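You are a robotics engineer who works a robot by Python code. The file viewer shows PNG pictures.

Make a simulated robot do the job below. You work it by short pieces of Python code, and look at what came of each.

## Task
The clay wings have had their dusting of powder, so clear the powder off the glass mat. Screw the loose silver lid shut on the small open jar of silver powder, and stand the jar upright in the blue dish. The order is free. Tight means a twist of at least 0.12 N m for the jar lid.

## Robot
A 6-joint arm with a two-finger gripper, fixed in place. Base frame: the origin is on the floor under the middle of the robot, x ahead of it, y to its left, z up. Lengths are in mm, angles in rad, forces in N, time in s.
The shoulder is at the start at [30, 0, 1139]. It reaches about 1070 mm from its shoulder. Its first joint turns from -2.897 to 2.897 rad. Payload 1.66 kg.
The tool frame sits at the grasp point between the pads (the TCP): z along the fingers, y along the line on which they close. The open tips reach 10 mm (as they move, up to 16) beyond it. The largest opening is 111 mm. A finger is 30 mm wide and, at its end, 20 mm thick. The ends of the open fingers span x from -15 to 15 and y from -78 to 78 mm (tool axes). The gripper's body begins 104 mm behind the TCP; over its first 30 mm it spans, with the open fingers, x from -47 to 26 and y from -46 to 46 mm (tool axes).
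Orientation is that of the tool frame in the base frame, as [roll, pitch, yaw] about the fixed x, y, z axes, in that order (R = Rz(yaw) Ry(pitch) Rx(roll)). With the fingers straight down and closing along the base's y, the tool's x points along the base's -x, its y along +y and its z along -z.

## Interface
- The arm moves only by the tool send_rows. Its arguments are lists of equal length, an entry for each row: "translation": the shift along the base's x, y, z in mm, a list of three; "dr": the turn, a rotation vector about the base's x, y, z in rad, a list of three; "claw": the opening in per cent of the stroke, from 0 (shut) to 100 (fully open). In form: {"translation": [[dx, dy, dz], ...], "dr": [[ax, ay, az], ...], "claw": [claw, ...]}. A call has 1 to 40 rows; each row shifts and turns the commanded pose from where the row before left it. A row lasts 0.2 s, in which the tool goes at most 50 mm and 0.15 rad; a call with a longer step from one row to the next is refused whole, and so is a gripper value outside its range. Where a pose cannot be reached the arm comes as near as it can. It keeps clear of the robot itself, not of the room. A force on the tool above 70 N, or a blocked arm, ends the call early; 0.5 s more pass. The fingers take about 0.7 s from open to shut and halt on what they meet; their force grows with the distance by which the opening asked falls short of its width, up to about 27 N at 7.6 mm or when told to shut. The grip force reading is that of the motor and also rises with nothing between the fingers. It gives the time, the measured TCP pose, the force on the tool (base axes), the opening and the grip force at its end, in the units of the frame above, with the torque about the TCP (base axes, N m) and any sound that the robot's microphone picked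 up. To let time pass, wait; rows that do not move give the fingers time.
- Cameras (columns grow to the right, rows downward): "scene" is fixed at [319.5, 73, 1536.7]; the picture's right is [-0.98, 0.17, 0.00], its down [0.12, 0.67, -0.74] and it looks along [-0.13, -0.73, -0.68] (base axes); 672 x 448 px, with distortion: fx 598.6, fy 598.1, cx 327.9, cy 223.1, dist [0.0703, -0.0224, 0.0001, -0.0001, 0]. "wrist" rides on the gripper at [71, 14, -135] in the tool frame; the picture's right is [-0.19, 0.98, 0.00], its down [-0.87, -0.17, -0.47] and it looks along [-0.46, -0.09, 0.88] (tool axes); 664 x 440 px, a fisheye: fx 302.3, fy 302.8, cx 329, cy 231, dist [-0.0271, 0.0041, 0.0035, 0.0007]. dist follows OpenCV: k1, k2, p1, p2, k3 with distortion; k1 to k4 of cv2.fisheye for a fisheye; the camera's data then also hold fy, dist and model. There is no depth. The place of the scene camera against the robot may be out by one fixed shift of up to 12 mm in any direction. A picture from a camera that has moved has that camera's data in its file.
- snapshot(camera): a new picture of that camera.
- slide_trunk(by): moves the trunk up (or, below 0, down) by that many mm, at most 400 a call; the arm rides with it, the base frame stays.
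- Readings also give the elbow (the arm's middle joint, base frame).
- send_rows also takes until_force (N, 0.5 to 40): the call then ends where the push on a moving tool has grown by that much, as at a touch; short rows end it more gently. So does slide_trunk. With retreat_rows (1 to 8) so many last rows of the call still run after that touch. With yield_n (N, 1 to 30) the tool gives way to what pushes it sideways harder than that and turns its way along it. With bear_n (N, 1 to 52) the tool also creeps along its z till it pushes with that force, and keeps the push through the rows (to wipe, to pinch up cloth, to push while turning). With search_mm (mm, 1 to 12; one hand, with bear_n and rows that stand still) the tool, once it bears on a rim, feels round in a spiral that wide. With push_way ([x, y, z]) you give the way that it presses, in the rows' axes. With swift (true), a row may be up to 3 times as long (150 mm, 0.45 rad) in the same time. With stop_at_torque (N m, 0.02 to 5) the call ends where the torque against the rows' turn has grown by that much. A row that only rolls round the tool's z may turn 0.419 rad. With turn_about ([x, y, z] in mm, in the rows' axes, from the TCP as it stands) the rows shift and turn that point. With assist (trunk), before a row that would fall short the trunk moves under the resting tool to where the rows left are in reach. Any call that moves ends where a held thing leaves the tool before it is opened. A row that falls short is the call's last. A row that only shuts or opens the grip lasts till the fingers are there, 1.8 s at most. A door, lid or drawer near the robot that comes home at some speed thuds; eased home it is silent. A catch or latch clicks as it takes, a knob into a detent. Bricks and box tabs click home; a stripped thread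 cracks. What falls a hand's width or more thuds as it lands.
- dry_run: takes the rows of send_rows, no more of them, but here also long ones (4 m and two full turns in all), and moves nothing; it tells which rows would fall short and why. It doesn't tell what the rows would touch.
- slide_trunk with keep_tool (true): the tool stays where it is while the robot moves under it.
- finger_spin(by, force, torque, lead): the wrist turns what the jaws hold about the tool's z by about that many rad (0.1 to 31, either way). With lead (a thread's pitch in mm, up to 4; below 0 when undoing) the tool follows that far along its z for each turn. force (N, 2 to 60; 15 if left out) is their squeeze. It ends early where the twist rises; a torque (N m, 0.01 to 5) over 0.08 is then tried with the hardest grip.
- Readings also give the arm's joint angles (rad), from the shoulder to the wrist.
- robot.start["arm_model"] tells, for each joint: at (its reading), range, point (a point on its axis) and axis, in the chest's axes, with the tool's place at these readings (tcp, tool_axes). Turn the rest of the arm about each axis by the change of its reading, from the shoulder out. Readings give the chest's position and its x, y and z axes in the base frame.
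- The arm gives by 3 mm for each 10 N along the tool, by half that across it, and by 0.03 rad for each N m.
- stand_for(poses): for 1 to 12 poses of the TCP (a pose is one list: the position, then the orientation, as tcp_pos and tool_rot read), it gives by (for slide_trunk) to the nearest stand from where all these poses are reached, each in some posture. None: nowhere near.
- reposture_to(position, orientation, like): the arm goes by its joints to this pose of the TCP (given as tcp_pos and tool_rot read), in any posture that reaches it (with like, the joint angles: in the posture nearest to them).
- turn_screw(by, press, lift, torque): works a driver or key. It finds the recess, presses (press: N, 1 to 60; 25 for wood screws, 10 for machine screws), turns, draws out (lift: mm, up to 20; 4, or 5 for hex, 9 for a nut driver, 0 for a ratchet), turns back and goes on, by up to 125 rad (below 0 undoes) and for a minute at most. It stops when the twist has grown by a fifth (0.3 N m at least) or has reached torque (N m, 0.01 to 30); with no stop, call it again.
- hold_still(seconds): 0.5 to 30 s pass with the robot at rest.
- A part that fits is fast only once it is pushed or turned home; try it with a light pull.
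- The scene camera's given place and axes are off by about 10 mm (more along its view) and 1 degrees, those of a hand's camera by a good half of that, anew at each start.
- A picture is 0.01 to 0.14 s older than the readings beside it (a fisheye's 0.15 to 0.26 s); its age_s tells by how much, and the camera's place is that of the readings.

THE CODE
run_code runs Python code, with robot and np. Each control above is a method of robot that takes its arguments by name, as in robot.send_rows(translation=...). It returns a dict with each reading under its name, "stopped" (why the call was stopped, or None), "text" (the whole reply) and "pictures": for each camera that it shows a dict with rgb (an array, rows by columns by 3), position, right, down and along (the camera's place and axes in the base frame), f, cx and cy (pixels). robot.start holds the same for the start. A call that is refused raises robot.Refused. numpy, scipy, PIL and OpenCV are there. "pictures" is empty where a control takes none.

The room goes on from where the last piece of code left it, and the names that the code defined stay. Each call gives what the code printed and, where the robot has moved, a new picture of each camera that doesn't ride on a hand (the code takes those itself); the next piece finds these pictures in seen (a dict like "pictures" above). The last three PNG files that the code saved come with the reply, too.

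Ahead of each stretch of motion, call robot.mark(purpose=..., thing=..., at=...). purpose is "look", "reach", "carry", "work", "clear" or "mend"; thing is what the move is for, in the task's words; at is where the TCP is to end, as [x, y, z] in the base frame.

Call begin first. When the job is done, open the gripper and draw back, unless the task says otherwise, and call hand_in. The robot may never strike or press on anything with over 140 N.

Request:
begin()

```text
The code runs in /workdir/runs/start0.
time_s: 0.0
tcp_pos: [-36.5, -344.9, 1000.9]
tool_rot: [3.141, 0.001, 3.141]
wrist_force: [0.4, 0.2, 1.2]
torque: [0.03, -0.01, 0.03]
opening: 110.7
gripper_force: 0.0
joint angles: [1.763, 0.065, 0.0, 2.429, 0.0, 1.571, -1.763]
elbow: [25.8, -21.2, 1510.7]
trunk travel left (down, up): [-136.0, 454.0]
chest position: [-0.7, 0.7, 1138.8]
chest axes: [[1.0, 0.0002, 0.0], [-0.0002, 1.0, 0.0], [0.0, 0.0, 1.0]]
at 0 s; pictures: scene
```

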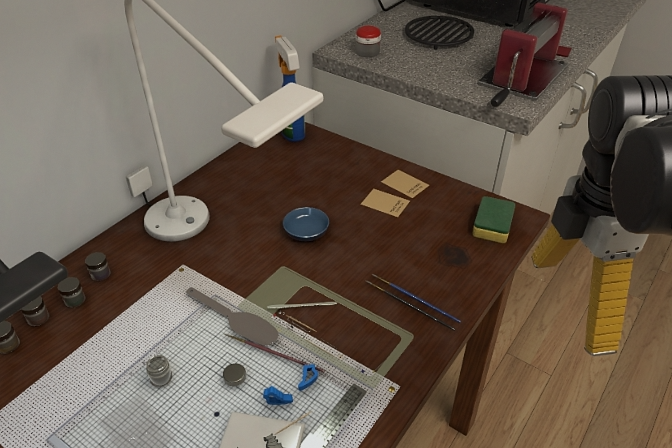

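```python
import numpy as np, cv2
from PIL import Image
s=robot.start
for k,v in s.items():
    if k!='pictures': print(k, v)
for k,v in s['pictures'].items():
    print(k,{a:b for a,b in v.items() if a!='rgb'})
w=robot.snapshot(camera='wrist')
print(w['text'])
W0=w['pictures']['wrist']
print({a:b for a,b in W0.items() if a!='rgb'})
S0=s['pictures']['scene']
Image.fromarray(S0['rgb']).resize((2016,1344),Image.LANCZOS).save('s0.png')
Image.fromarray(W0['rgb']).resize((1328,880),Image.LANCZOS).save('w0.png')
Image.fromarray(S0['rgb'][250:448,0:420]).resize((1680,792),Image.LANCZOS).save('s0c.png')
```

```text
stopped None
text time_s: 0.0
tcp_pos: [-36.5, -344.9, 1000.9]
tool_rot: [3.141, 0.001, 3.141]
wrist_force: [0.4, 0.2, 1.2]
torque: [0.03, -0.01, 0.03]
opening: 110.7
gripper_force: 0.0
joint angles: [1.763, 0.065, 0.0, 2.429, 0.0, 1.571, -1.763]
elbow: [25.8, -21.2, 1510.7]
trunk travel left (down, up): [-136.0, 454.0]
chest position: [-0.7, 0.7, 1138.8]
chest axes: [[1.0, 0.0002, 0.0], [-0.0002, 1.0, 0.0], [0.0, 0.0, 1.0]]
time_s 0.0
tcp_pos [-36.5, -344.9, 1000.9]
tool_rot [3.141, 0.001, 3.141]
wrist_force [0.4, 0.2, 1.2]
torque [0.03, -0.01, 0.03]
opening 110.7
gripper_force 0.0
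joint angles [1.763, 0.065, 0.0, 2.429, 0.0, 1.571, -1.763]
elbow [25.8, -21.2, 1510.7]
trunk travel left (down, up) [-136.0, 454.0]
chest position [-0.7, 0.7, 1138.8]
chest axes [[1.0, 0.0002, 0.0], [-0.0002, 1.0, 0.0], [0.0, 0.0, 1.0]]
arm_model {'at': [1.76278, 0.06528, 0.0, 2.42915, -0.00017, 1.5708, -1.76313], 'range': [[-2.86234, 2.86234], [-0.90757, 1.46608], [0.0, 0.0], [0.48869, 2.9147], [-2.86234, 2.86234], [-2.00713, 2.00713], [-3.00197, 3.00197]], 'point': [[30.0, 0.0, -167.5], [30.0, 0.0, 0.0], [28.6, -7.2, 112.1], [25.3, -24.0, 373.6], [-17.8, -245.7, 112.1], [-36.9, -343.9, 112.1], [-36.9, -343.9, 47.1]], 'axis': [[0.0, 0.0, -1.0], [0.0, 0.0, 0.0], [0.0, 0.0, 0.0], [0.0, 0.0, 0.0], [-0.1909, -0.9816, 0.0], [0.9816, -0.1909, -0.0001], [-0.0001, 0.0, -1.0]], 'slides': [False, False, False, False, False, False, False], 'tcp': [-36.9, -343.9, -137.8], 'tool_axes': [[-1.0, -0.0002, 0.0001], [-0.0002, 1.0, 0.0], [-0.0001, 0.0, -1.0]]}
scene {'position': array([ 319.5,   73. , 1536.7]), 'right': array([-0.9849,  0.173 ,  0.    ]), 'down': array([ 0.1169,  0.6656, -0.7371]), 'along': array([-0.1275, -0.7259, -0.6758]), 'f': 598.6, 'cx': 327.9, 'cy': 223.1, 'fy': 598.1, 'dist': array([ 0.0703, -0.0224,  0.0001, -0.0001,  0.    ]), 'model': 'radial', 'age_s': 0.08}
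wrist {'position': array([-108.8, -329.7, 1136.2]), 'right': array([ 0.1909,  0.9816, -0.0013]), 'down': array([ 0.8658, -0.1678,  0.4713]), 'along': array([ 0.4624, -0.0911, -0.882 ]), 'f': 302.3, 'cx': 329.0, 'cy': 231.0, 'fy': 302.8, 'dist': array([-0.0271,  0.0041,  0.0035,  0.0007]), 'model': 'fisheye', 'age_s': 0.244}
taken
{'position': array([-108.8, -329.7, 1136.2]), 'right': array([ 0.1909,  0.9816, -0.0013]), 'down': array([ 0.8658, -0.1678,  0.4713]), 'along': array([ 0.4624, -0.0911, -0.882 ]), 'f': 302.3, 'cx': 329.0, 'cy': 231.0, 'fy': 302.8, 'dist': array([-0.0271,  0.0041,  0.0035,  0.0007]), 'model': 'fisheye', 'age_s': 0.244}
at 0 s; pictures: w0.png, s0c.png
```

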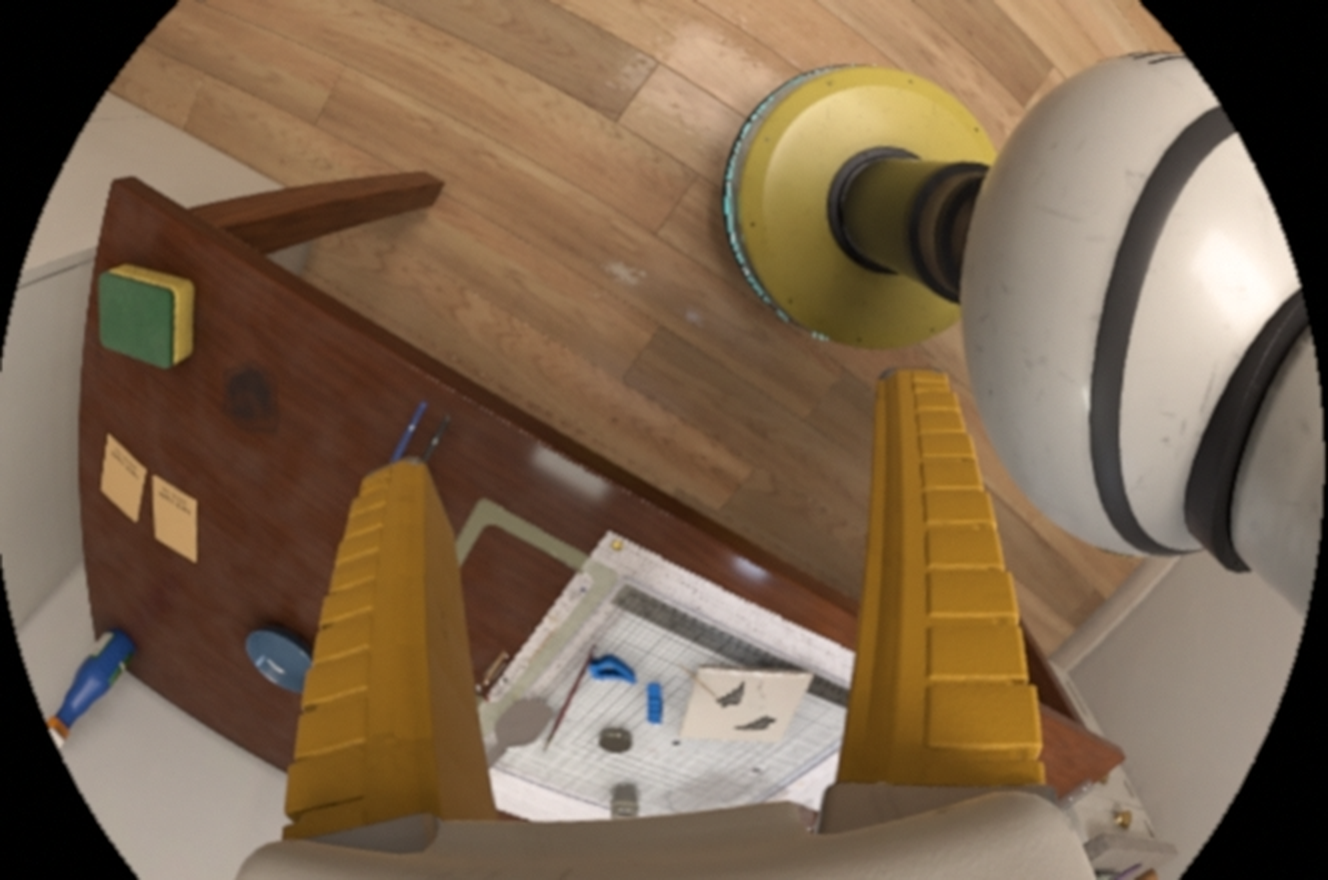

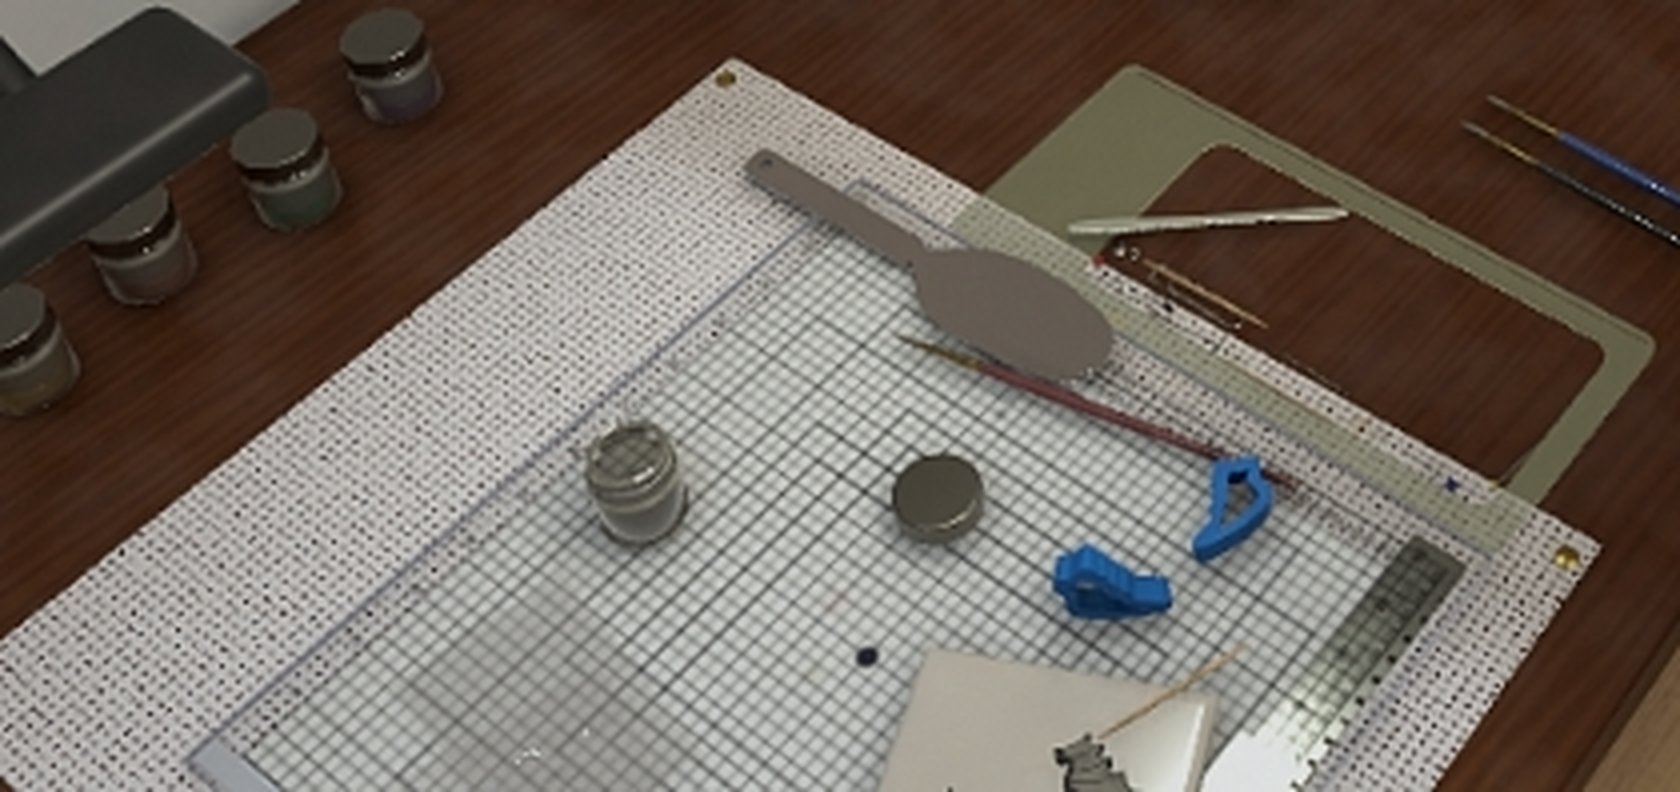

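View /workdir/runs/start0/s0.png

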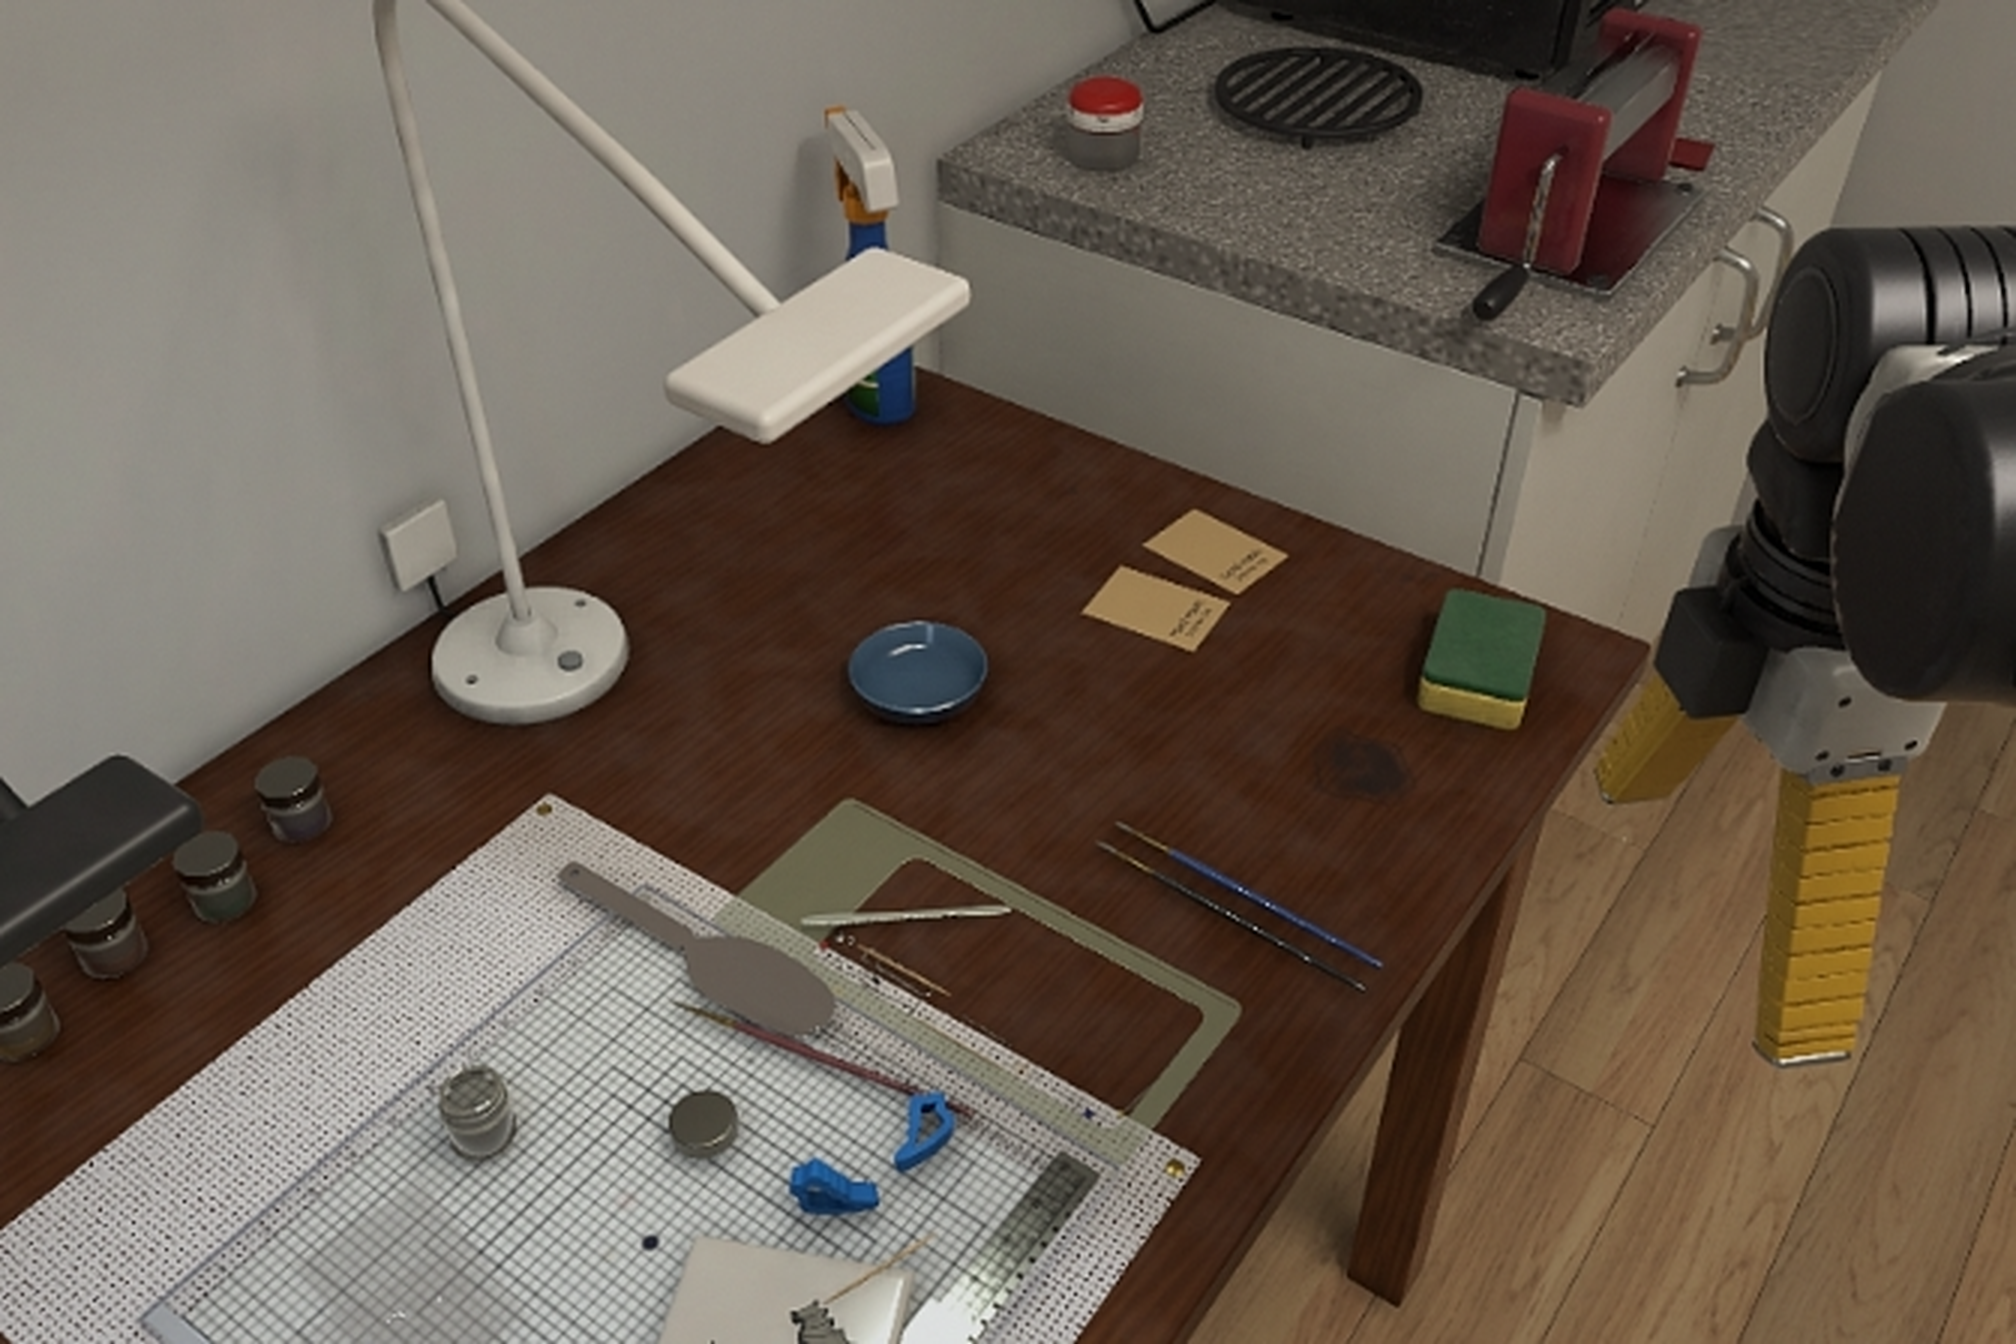

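```python
from scipy.spatial.transform import Rotation as Rot
from scipy.optimize import least_squares
np.set_printoptions(precision=3,suppress=True,linewidth=150)
def Kof(c): return np.array([[c['f'],0,c['cx']],[0,c['fy'],c['cy']],[0,0,1.]])
def Rof(c): return np.array([c['right'],c['down'],c['along']]).T
def ray(c,uv):
    p=np.array(uv,float).reshape(-1,1,2)
    if c['model']=='fisheye': n=cv2.fisheye.undistortPoints(p,Kof(c),np.array(c['dist'],float))
    else: n=cv2.undistortPoints(p,Kof(c),np.array(c['dist'],float))
    n=n.reshape(-1,2); d=np.c_[n,np.ones(len(n))]@Rof(c).T
    d/=np.linalg.norm(d,axis=1,keepdims=True)
    return d[0] if np.ndim(uv)==1 else d
def proj(c,P):
    P=np.array(P,float); one=P.ndim==1
    q=(P.reshape(-1,3)-c['position'])@Rof(c)
    if c['model']=='fisheye':
        r=np.hypot(q[:,0],q[:,1])+1e-12; th=np.arctan2(r,q[:,2]); k=c['dist']
        td=th*(1+k[0]*th**2+k[1]*th**4+k[2]*th**6+k[3]*th**8)
        x=q[:,0]/r*td;y=q[:,1]/r*td
    else:
        x0=q[:,0]/q[:,2];y0=q[:,1]/q[:,2];r2=x0*x0+y0*y0;k=c['dist']
        f=1+k[0]*r2+k[1]*r2**2+k[4]*r2**3
        x=x0*f+2*k[2]*x0*y0+k[3]*(r2+2*x0*x0);y=y0*f+k[2]*(r2+2*y0*y0)+2*k[3]*x0*y0
    o=np.c_[x*c['f']+c['cx'],y*c['fy']+c['cy']]
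    return o[0] if one else o
def onz(c,uv,z):
    d=ray(c,uv); 
    if d.ndim==1: return c['position']+d*(z-c['position'][2])/d[2]
    return c['position']+d*((z-c['position'][2])/d[:,2])[:,None]
def tri(obs):
    A=np.zeros((3,3));b=np.zeros(3);L=[]
    for c,uv in obs:
        d=ray(c,uv);M=np.eye(3)-np.outer(d,d);A+=M;b+=M@c['position'];L.append((M,c['position']))
    P=np.linalg.solve(A,b)
    return P,[round(float(np.linalg.norm(M@(P-p))),1) for M,p in L]
def up(u,v,k): return [(u+.5)/k-.5,(v+.5)/k-.5]
F={'corner':((1648,647),(114,180)),'pin':((1175,1168),(617,545)),'lid':((702,1120),(615,741)),'spot':((650,1242),(676,743)),
'bluebrush':((1381,966),(424,404)),'blackbrush':((1365,990),(448,417)),'card1':((1288,556),(108,434)),'card2':((1194,651),(197,500)),'card2b':((1082,612),(196,561)),'stain':((1360,766),(250,395)),'tile':((697,1238),(681,738)),'clothc':((1200,1162),(610,531))}
for k,(a,b) in F.items():
    print(k,*tri([(S0,up(*a,3)),(W0,up(*b,2))]))
def crop(c,x0,y0,x1,y1,k,name,interp=Image.BICUBIC):
    rgb=c['rgb'] if isinstance(c,dict) else c
    Image.fromarray(rgb[y0:y1,x0:x1]).resize(((x1-x0)*k,(y1-y0)*k),interp).save(name)
crop(W0,230,240,450,420,6,'a.png')
crop(S0,130,340,260,410,12,'b.png')
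```

```text
corner [-230.904 -685.662  805.119] [15.9, 15.9]
pin [ 146.204 -403.129  759.039] [11.4, 11.4]
lid [ 371.118 -459.009  776.312] [10.5, 10.5]
spot [ 399.915 -403.124  766.094] [10.2, 10.2]
bluebrush [   4.297 -506.901  761.757] [14.1, 14.1]
blackbrush [  17.952 -493.424  760.38 ] [13.8, 13.8]
card1 [ -49.592 -830.559  788.271] [16.4, 16.4]
card2 [  35.84  -760.176  776.608] [15.1, 15.1]
card2b [  97.515 -811.616  775.985] [15.7, 15.7]
stain [ -36.672 -651.343  766.715] [14.4, 14.4]
tile [ 377.346 -394.572  776.811] [10.1, 10.1]
clothc [ 133.084 -405.269  757.999] [11.7, 11.7]
at 0 s; pictures: a.png, b.png
```

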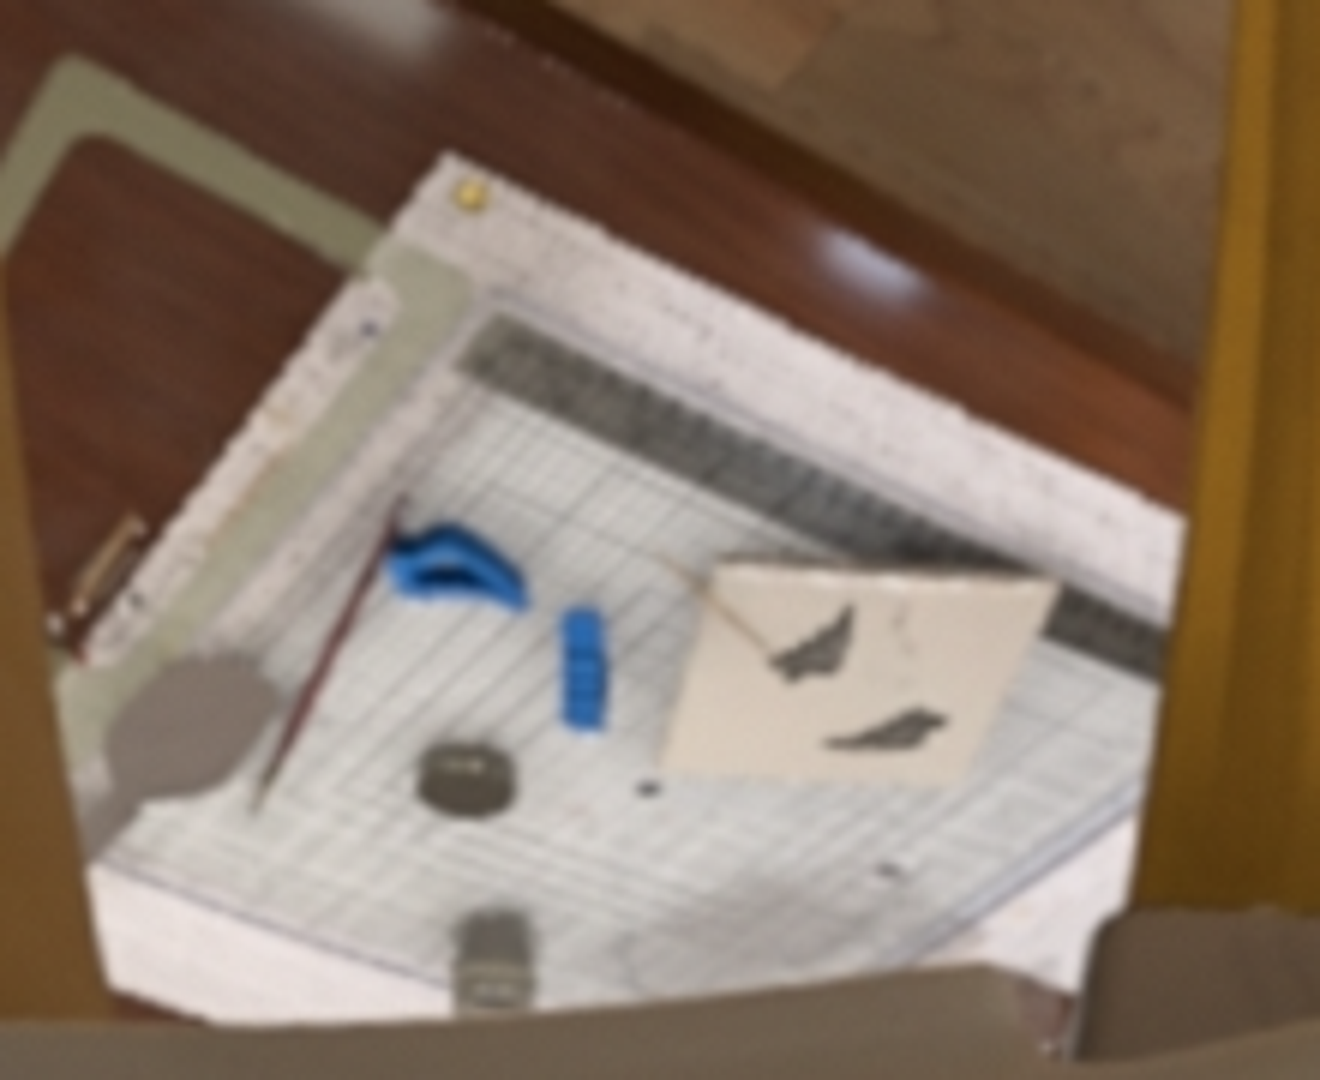

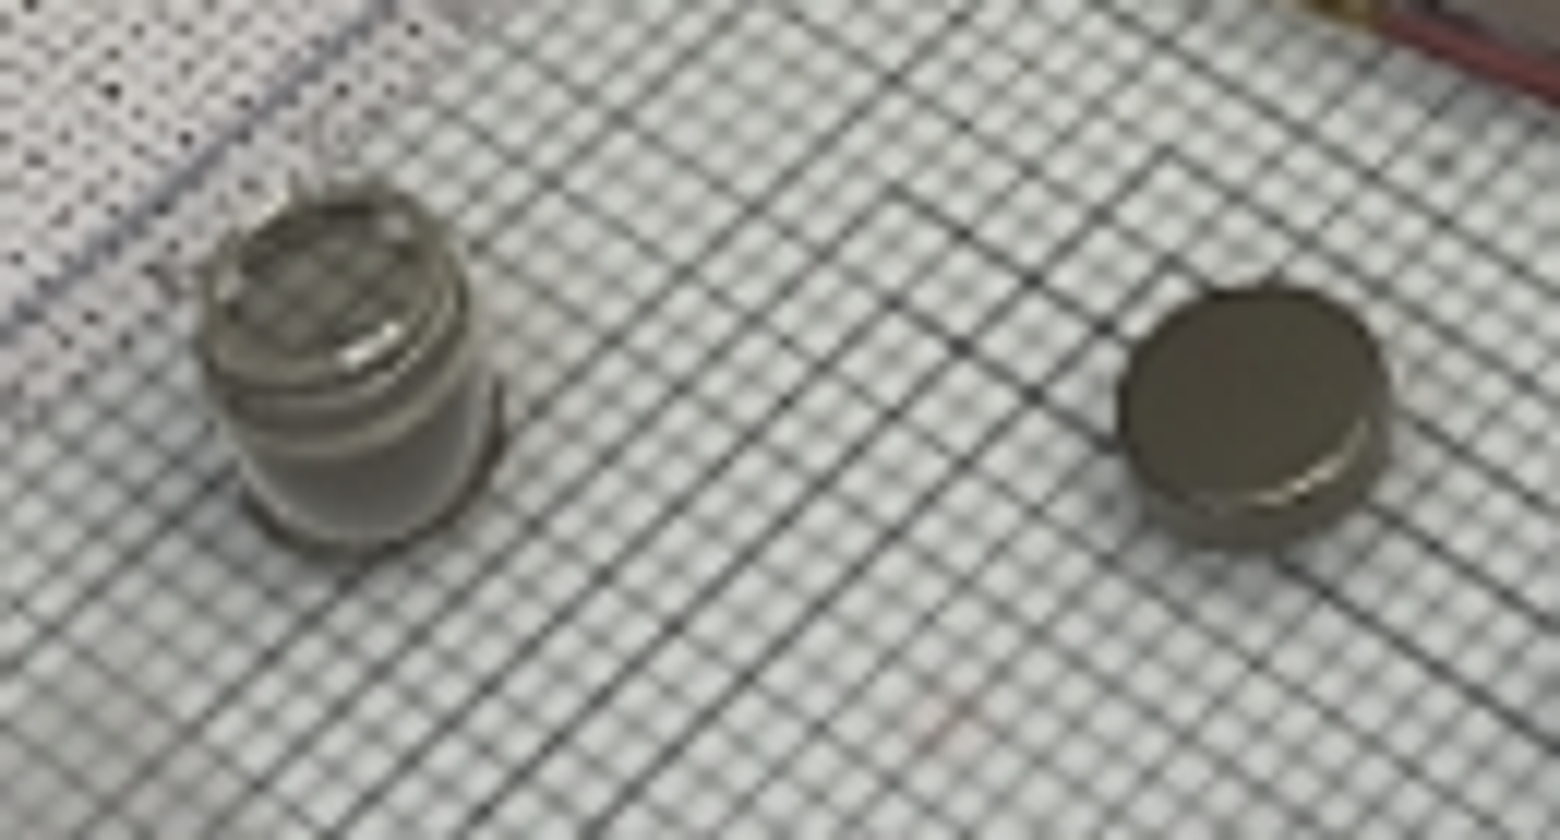

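```python
def adj(c,p):
    # p: 3 shift (camera axes), 3 rot (camera axes)
    R=Rof(c); U,_,Vt=np.linalg.svd(R); R=U@Vt
    R2=R@Rot.from_rotvec(p[3:]).as_matrix()
    d=dict(c); d['position']=c['position']+R@p[:3]; d['right'],d['down'],d['along']=R2.T
    return d
flat={'corner':0,'pin':2,'spot':5,'bluebrush':2,'blackbrush':2,'card1':0,'card2':0,'card2b':0,'stain':0,'clothc':1}
def res(x):
    S=adj(S0,x[:6]);W=adj(W0,x[6:12]);r=[]
    for k,h in flat.items():
        a,b=F[k];P=onz(S,up(*a,3),x[12]+h); r+=list((proj(W,P)-up(*b,2))/0.7)
    r+=list(x[:3]/10)+list(x[3:6]/0.015)+list(x[6:9]/5)+list(x[9:12]/0.009)
    return r
o=least_squares(res,np.r_[np.zeros(12),755.],x_scale=[1]*3+[.001]*3+[1]*3+[.001]*3+[1]);print(o.x,o.cost,o.fun)
Sa=adj(S0,o.x[:6]);Wa=adj(W0,o.x[6:12]);ZT=o.x[12]
def ortho(c,x0,x1,y0,y1,z,s,grid=50,name=None):
    # picture: right=+x, up=+y
    xs=np.arange(x0,x1,1/s);ys=np.arange(y1,y0,-1/s)
    X,Y=np.meshgrid(xs,ys);uv=proj(c,np.c_[X.ravel(),Y.ravel(),np.full(X.size,z)]).astype(np.float32)
    im=cv2.remap(c['rgb'],uv[:,0].reshape(X.shape),uv[:,1].reshape(X.shape),cv2.INTER_CUBIC)
    if grid:
        for gx in np.arange(np.ceil(x0/grid)*grid,x1,grid):
            for gy in np.arange(np.ceil(y0/grid)*grid,y1,grid):
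                cv2.drawMarker(im,(int((gx-x0)*s),int((y1-gy)*s)),(255,0,0),cv2.MARKER_CROSS,7)
            cv2.putText(im,str(int(gx)),(int((gx-x0)*s)-12,12),0,.4,(255,255,0))
        for gy in np.arange(np.ceil(y0/grid)*grid,y1,grid): cv2.putText(im,str(int(gy)),(2,int((y1-gy)*s)+4),0,.4,(255,255,0))
    if name: Image.fromarray(im).save(name)
    return im
ortho(Sa,-350,850,-1100,0,ZT+3,1.1,name='a.png');ortho(Wa,-350,850,-1100,0,ZT+3,1.1,name='b.png')
for y in (-78,-56,56,78):
  for x in (-15,15): print(x,y,proj(Sa,np.array(s['tcp_pos'])+[x,y,-10])*3+1,proj(S0,np.array(s['tcp_pos'])+[x,y,-10])*3+1)
for z in (1000,1050,1100,1150,1200):
    print(z,'white',onz(Sa,[up(668,385,3),up(765,425,3),up(968,285,3),up(875,250,3)],z)[:,:2].round().tolist(),'black',onz(Sa,[up(120,757,3),up(198,810,3),up(0,930,3)],z)[:,:2].round().tolist())
print('lamp base',onz(Sa,up(525,640,3),ZT+20))
```

```text
[ -0.556   0.272   0.617   0.023  -0.007  -0.005   0.065  -0.051  -0.202  -0.001   0.006   0.007 769.188] 7.3858862685876785 [ 0.001 -0.231 -0.224  0.623 -0.175 -0.08   0.122 -1.262  0.408 -0.702  0.843 -0.818 -0.488 -0.245  0.471  0.085 -0.823  2.372  0.059  0.231 -0.056
  0.027  0.062  1.51  -0.485 -0.352  0.013 -0.01  -0.04  -0.072  0.706  0.746]
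-15 -78 [1654.702  781.892] [1637.304  737.648]
15 -78 [1587.192  789.923] [1570.311  746.077]
-15 -56 [1678.368  818.657] [1660.562  774.005]
15 -56 [1609.399  826.983] [1592.168  782.74 ]
-15 56 [1818.379 1035.076] [1797.555  987.027]
15 56 [1740.817 1045.225] [1720.946  997.634]
-15 78 [1850.481 1084.475] [1828.825 1035.418]
15 78 [1770.964 1095.064] [1750.354 1046.473]
1000 white [[353.0, -795.0], [303.0, -747.0], [172.0, -878.0], [222.0, -930.0]] black [[590.0, -537.0], [554.0, -498.0], [616.0, -445.0]]
1050 white [[350.0, -715.0], [305.0, -671.0], [186.0, -789.0], [231.0, -836.0]] black [[565.0, -480.0], [532.0, -445.0], [589.0, -396.0]]
1100 white [[347.0, -634.0], [306.0, -594.0], [200.0, -700.0], [240.0, -743.0]] black [[540.0, -423.0], [510.0, -392.0], [561.0, -348.0]]
1150 white [[344.0, -553.0], [308.0, -518.0], [214.0, -612.0], [249.0, -649.0]] black [[515.0, -366.0], [488.0, -339.0], [533.0, -300.0]]
1200 white [[341.0, -472.0], [310.0, -441.0], [227.0, -523.0], [259.0, -556.0]] black [[490.0, -309.0], [466.0, -285.0], [506.0, -252.0]]
lamp base [ 466.396 -846.281  789.188]
at 0 s; pictures: a.png, b.png
```

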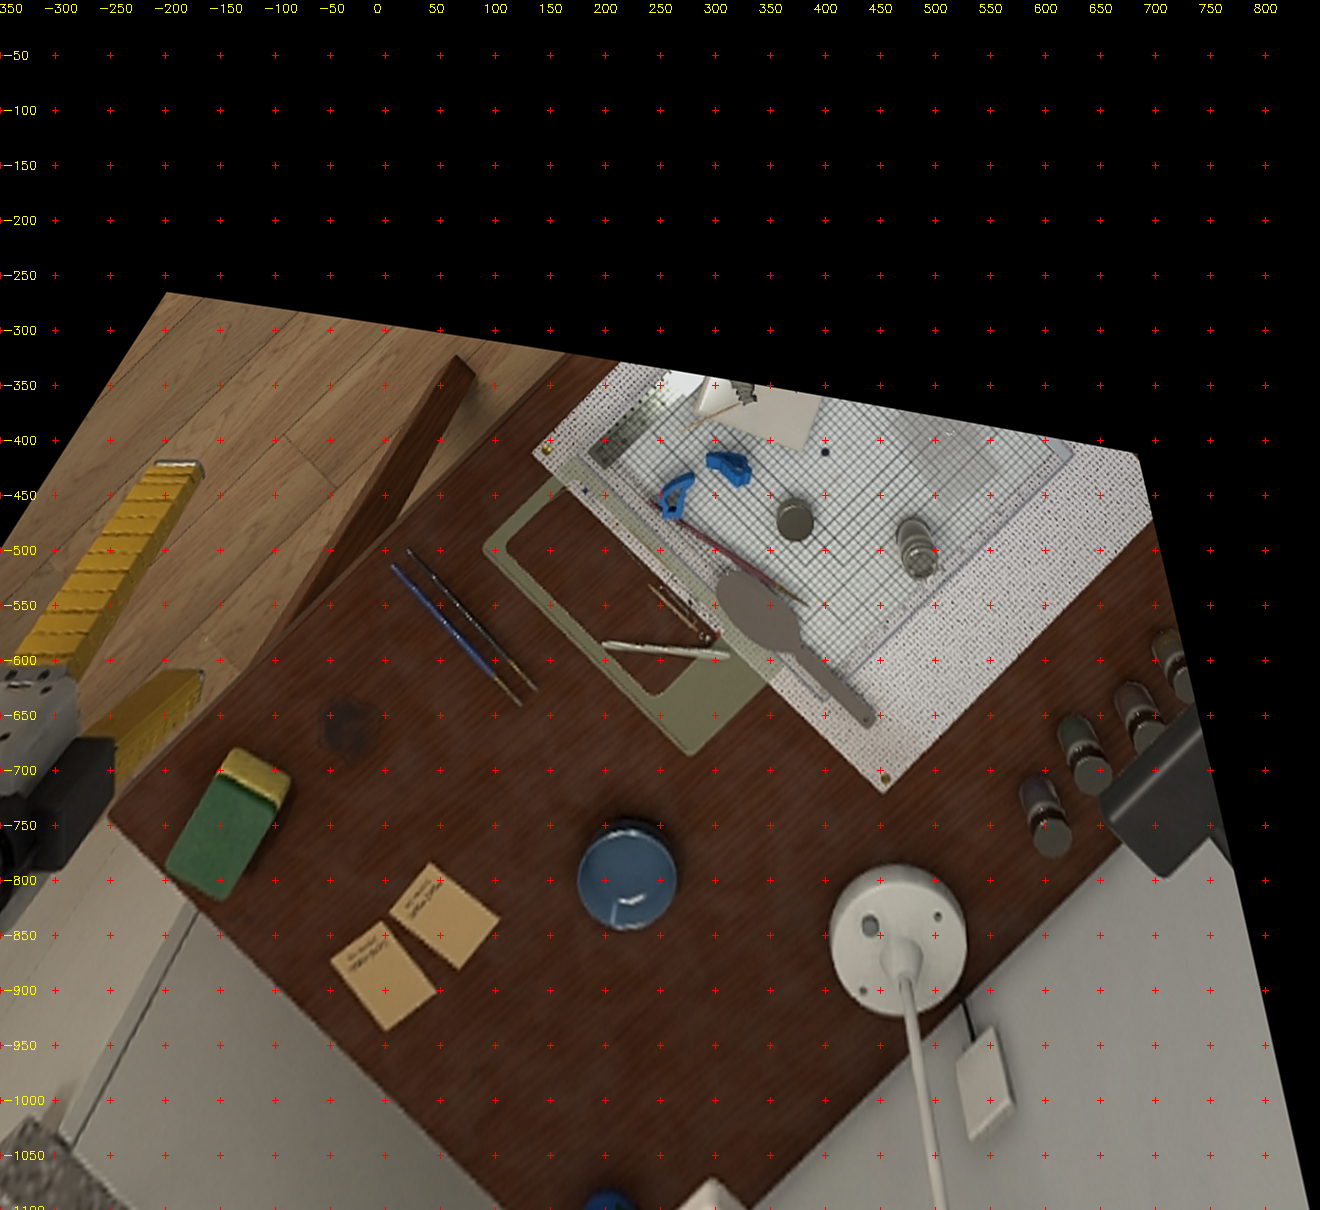

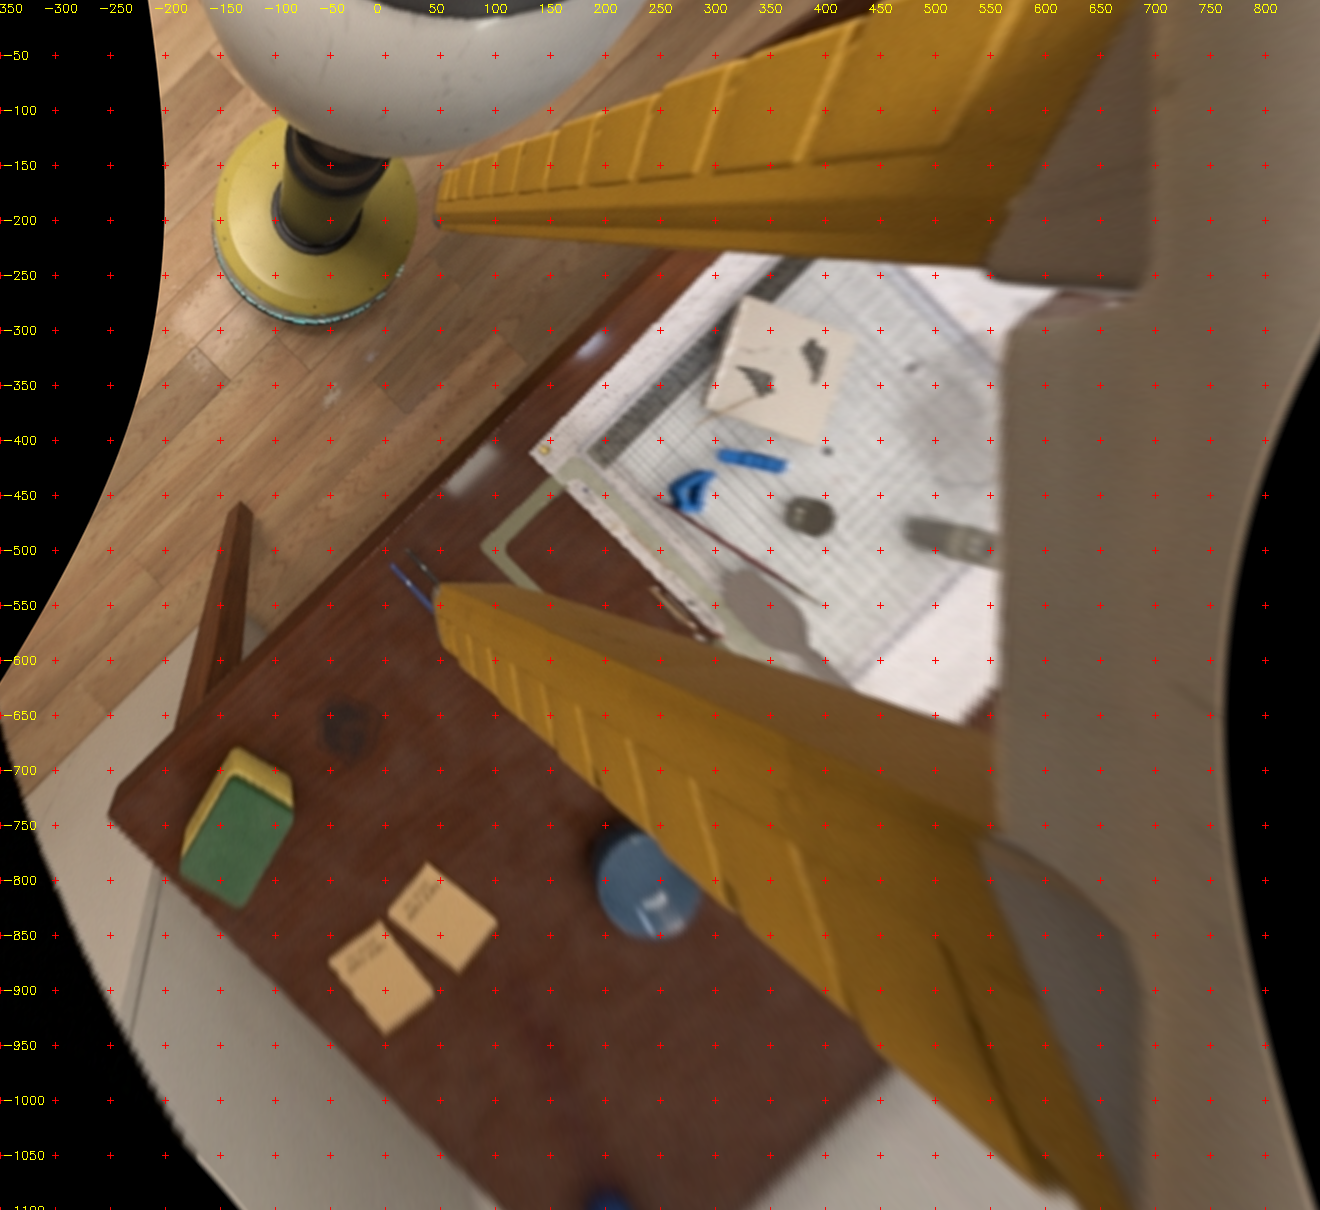

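```python
Rd=np.diag([-1.,1,-1])
def Rz(a): return Rot.from_rotvec([0,0,a]).as_matrix()
def tool(yaw,tilt=0,az=0):
    # fingers lean by tilt toward azimuth az
    ax=np.array([np.sin(az),-np.cos(az),0]); return Rot.from_rotvec(ax*tilt).as_matrix()@Rz(yaw)@Rd
def Rm(r): return Rot.from_euler('xyz',r['tool_rot']).as_matrix()
R0=Rm(s);P0=np.array(s['tcp_pos'])
camP=R0.T@(W0['position']-P0);camR=R0.T@Rof(W0);print(camP,camR)
def vcam(P,R):
    d=dict(W0);d['position']=np.array(P)+R@camP;d['right'],d['down'],d['along']=(R@camR).T;return d
def show(P,R,name):
    c=vcam(P,R);im=W0['rgb'].copy()
    for z in (950,1000,1050,1100,1150):
        for Q in onz(Sa,[up(120,757,3),up(198,810,3),up(0,930,3)],z): cv2.circle(im,tuple(proj(c,Q).astype(int).tolist()),3,(0,0,(z-950)),-1)
    for Q in onz(Sa,[up(668,385,3),up(765,425,3),up(968,285,3),up(875,250,3)],1108): cv2.circle(im,tuple(proj(c,Q).astype(int).tolist()),3,(0,255,0),-1)
    for Q in ([372,-468,780],[478,-487,800],[218,-780,780],[520,-390,775]): cv2.circle(im,tuple(proj(c,Q).astype(int).tolist()),3,(255,0,0),-1)
    return im
ims=[show([150,-380,1000],tool(0.9,0.35,-0.6),0),show([150,-380,1000],tool(1.2,0.5,-0.6),0),show([150,-380,1000],tool(0.0,0.6,-0.6),0),show([150,-380,1000],tool(0.3,0.6,-0.6),0)]
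Image.fromarray(np.vstack([np.hstack(ims[:2]),np.hstack(ims[2:])])).save('a.png')
print(tool(0,0.5,0)[:,2])
crop(S0,0,230,130,370,9,'b.png')
```

```text
[  72.174   15.237 -135.363] [[-0.19  -0.866 -0.462]
 [ 0.982 -0.167 -0.091]
 [ 0.002 -0.471  0.882]]
[ 0.479  0.    -0.878]
at 0 s; pictures: a.png, b.png
```

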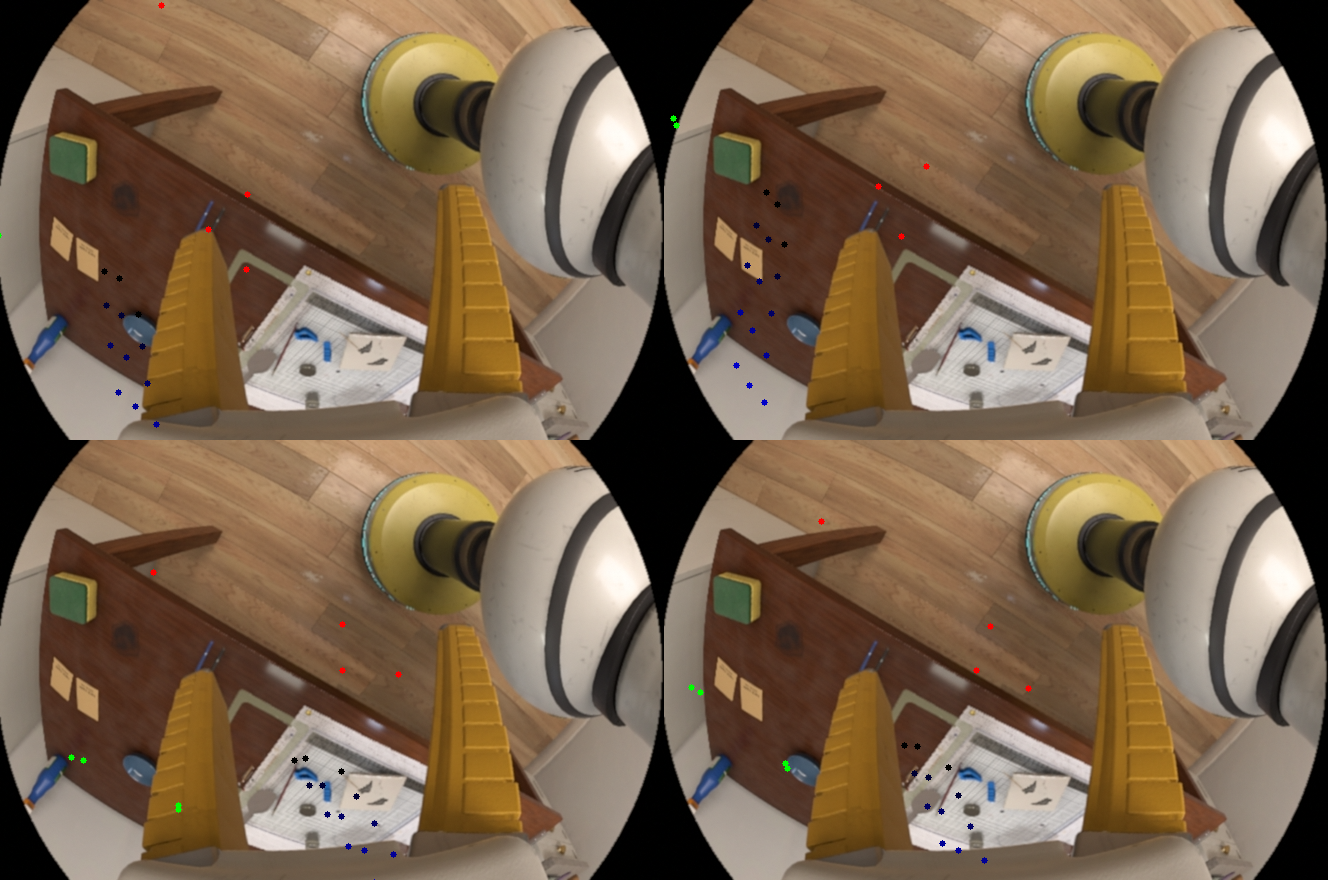

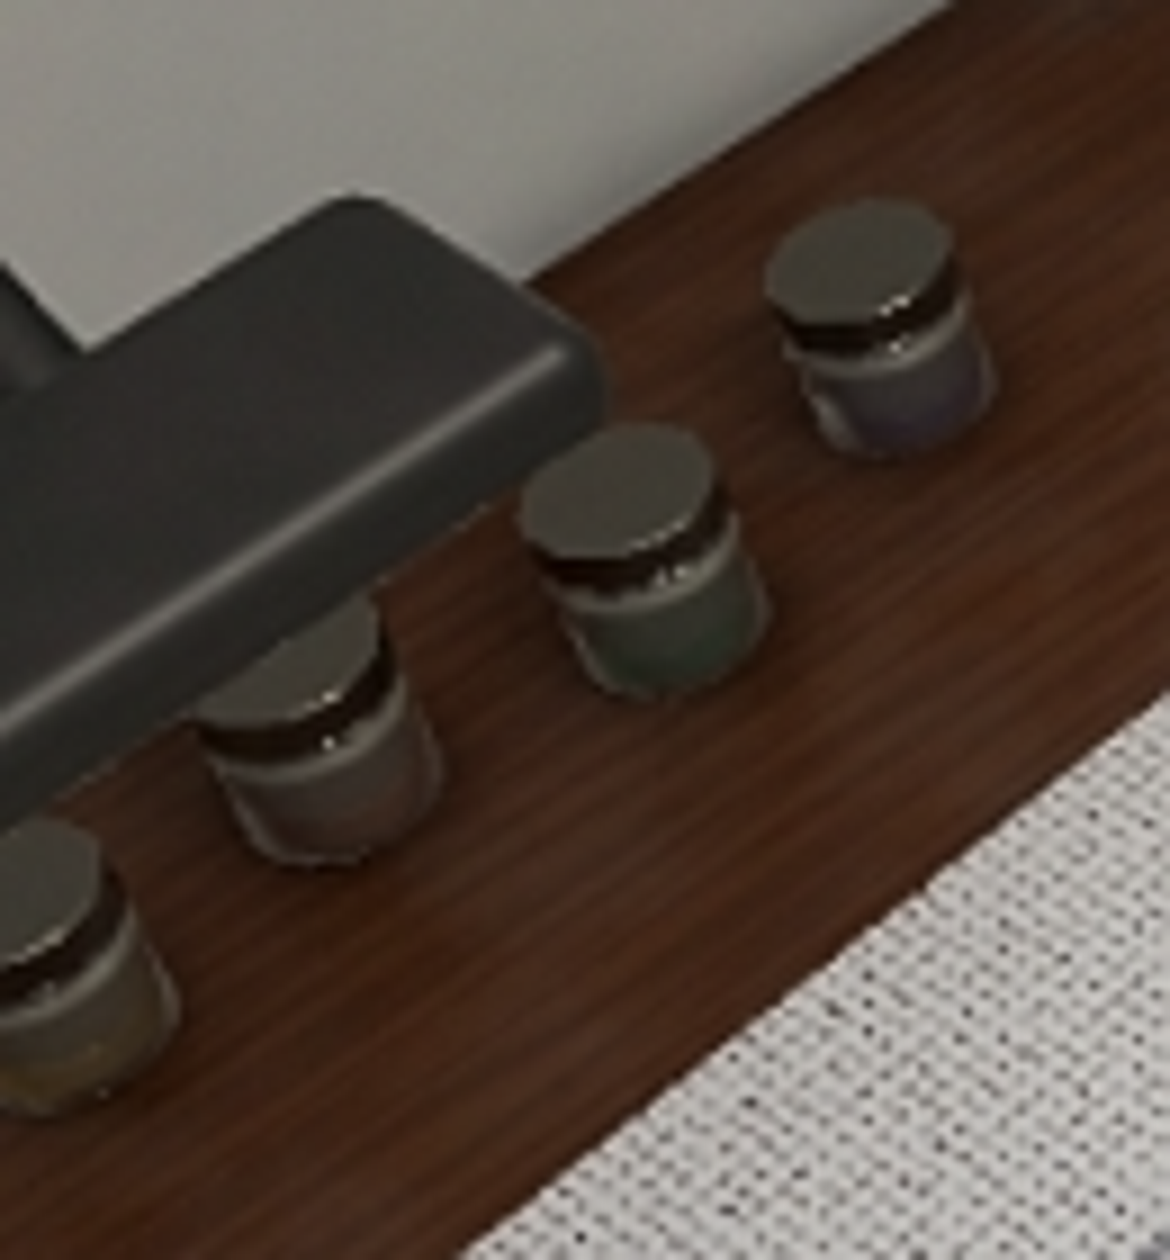

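```python
from scipy.spatial.transform import Slerp
from scipy.interpolate import PchipInterpolator
cur=s; LOG=[]
def pose(r=None):
    r=r or cur; return np.array(r['tcp_pos'],float),Rm(r)
def rows_to(wps,claw0,start=None,v=38.,w=0.12,nmin=2):
    # wps: list of (P,R,claw); one flowing path with eased ends
    P,R=start or pose()
    Ps=[P]+[np.array(a[0],float) for a in wps];Rs=[R]+[a[1] for a in wps];Cs=[claw0]+[a[2] for a in wps]
    T=[0]
    for i in range(1,len(Ps)):
        T.append(T[-1]+max(np.linalg.norm(Ps[i]-Ps[i-1])/v,np.linalg.norm(Rot.from_matrix(Rs[i]@Rs[i-1].T).as_rotvec())/w,1e-3))
    fP=PchipInterpolator(T,np.array(Ps));fR=Slerp(T,Rot.from_matrix(Rs))
    n=max(nmin,int(np.ceil(T[-1]))+1)
    while True:
        wt=np.minimum(1,np.minimum(np.arange(n)+1,n-np.arange(n))/2.4);t=np.r_[0,np.cumsum(wt)]/wt.sum()*T[-1];t=np.clip(t,0,T[-1])
        p=fP(t);r=fR(t);tr=np.diff(p,axis=0);dr=(r[1:]*r[:-1].inv()).as_rotvec()
        if np.linalg.norm(tr,axis=1).max()<49 and np.linalg.norm(dr,axis=1).max()<0.148: break
        n+=1
    return dict(translation=tr.tolist(),dr=dr.tolist(),claw=np.interp(t[1:],T,Cs).tolist())
def send(rw,quiet=False,**k):
    global cur,CL
    r=robot.send_rows(**rw,**k);cur=r;LOG.append(r);CL=rw['claw'][-1]
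    if not quiet: print(r['text'])
    return r
WS=[W0];WP=[s]
def snap(name=None,k=2):
    c=robot.snapshot(camera='wrist')['pictures']['wrist'];WS.append(c);WP.append(cur)
    if name: Image.fromarray(c['rgb']).resize((664*k,440*k),Image.BICUBIC).save(name)
    return c
CL=100
rw=rows_to([([150,-380,1000],tool(0.15,0.62,-0.6),100)],CL)
print(len(rw['claw']),robot.dry_run(**rw)['text'])
robot.mark(purpose='look',thing='the lamps over the jar and the dish',at=[150,-380,1000])
send(rw)
import time; time.sleep(.4)
W1=snap('w1.png')
```

```text
7 every row is in reach
time_s: 1.9
tcp_pos: [150.0, -376.8, 999.4]
tool_rot: [-2.688, 0.436, -2.889]
wrist_force: [0.0, 0.9, -0.2]
torque: [-0.03, -0.03, 0.0]
opening: 110.7
gripper_force: 0.1
joint angles: [1.567, 0.105, 0.0, 2.674, 0.529, 1.234, -1.81]
elbow: [29.6, -38.2, 1510.6]
joints allow a turn about the tool's z of: [4.712, -1.047]
trunk travel left (down, up): [-136.0, 454.0]
chest position: [-0.8, 0.8, 1138.8]
chest axes: [[1.0, 0.0, 0.0001], [0.0, 1.0, -0.0001], [-0.0001, 0.0001, 1.0]]
at 2 s; pictures: scene, w1.png
```

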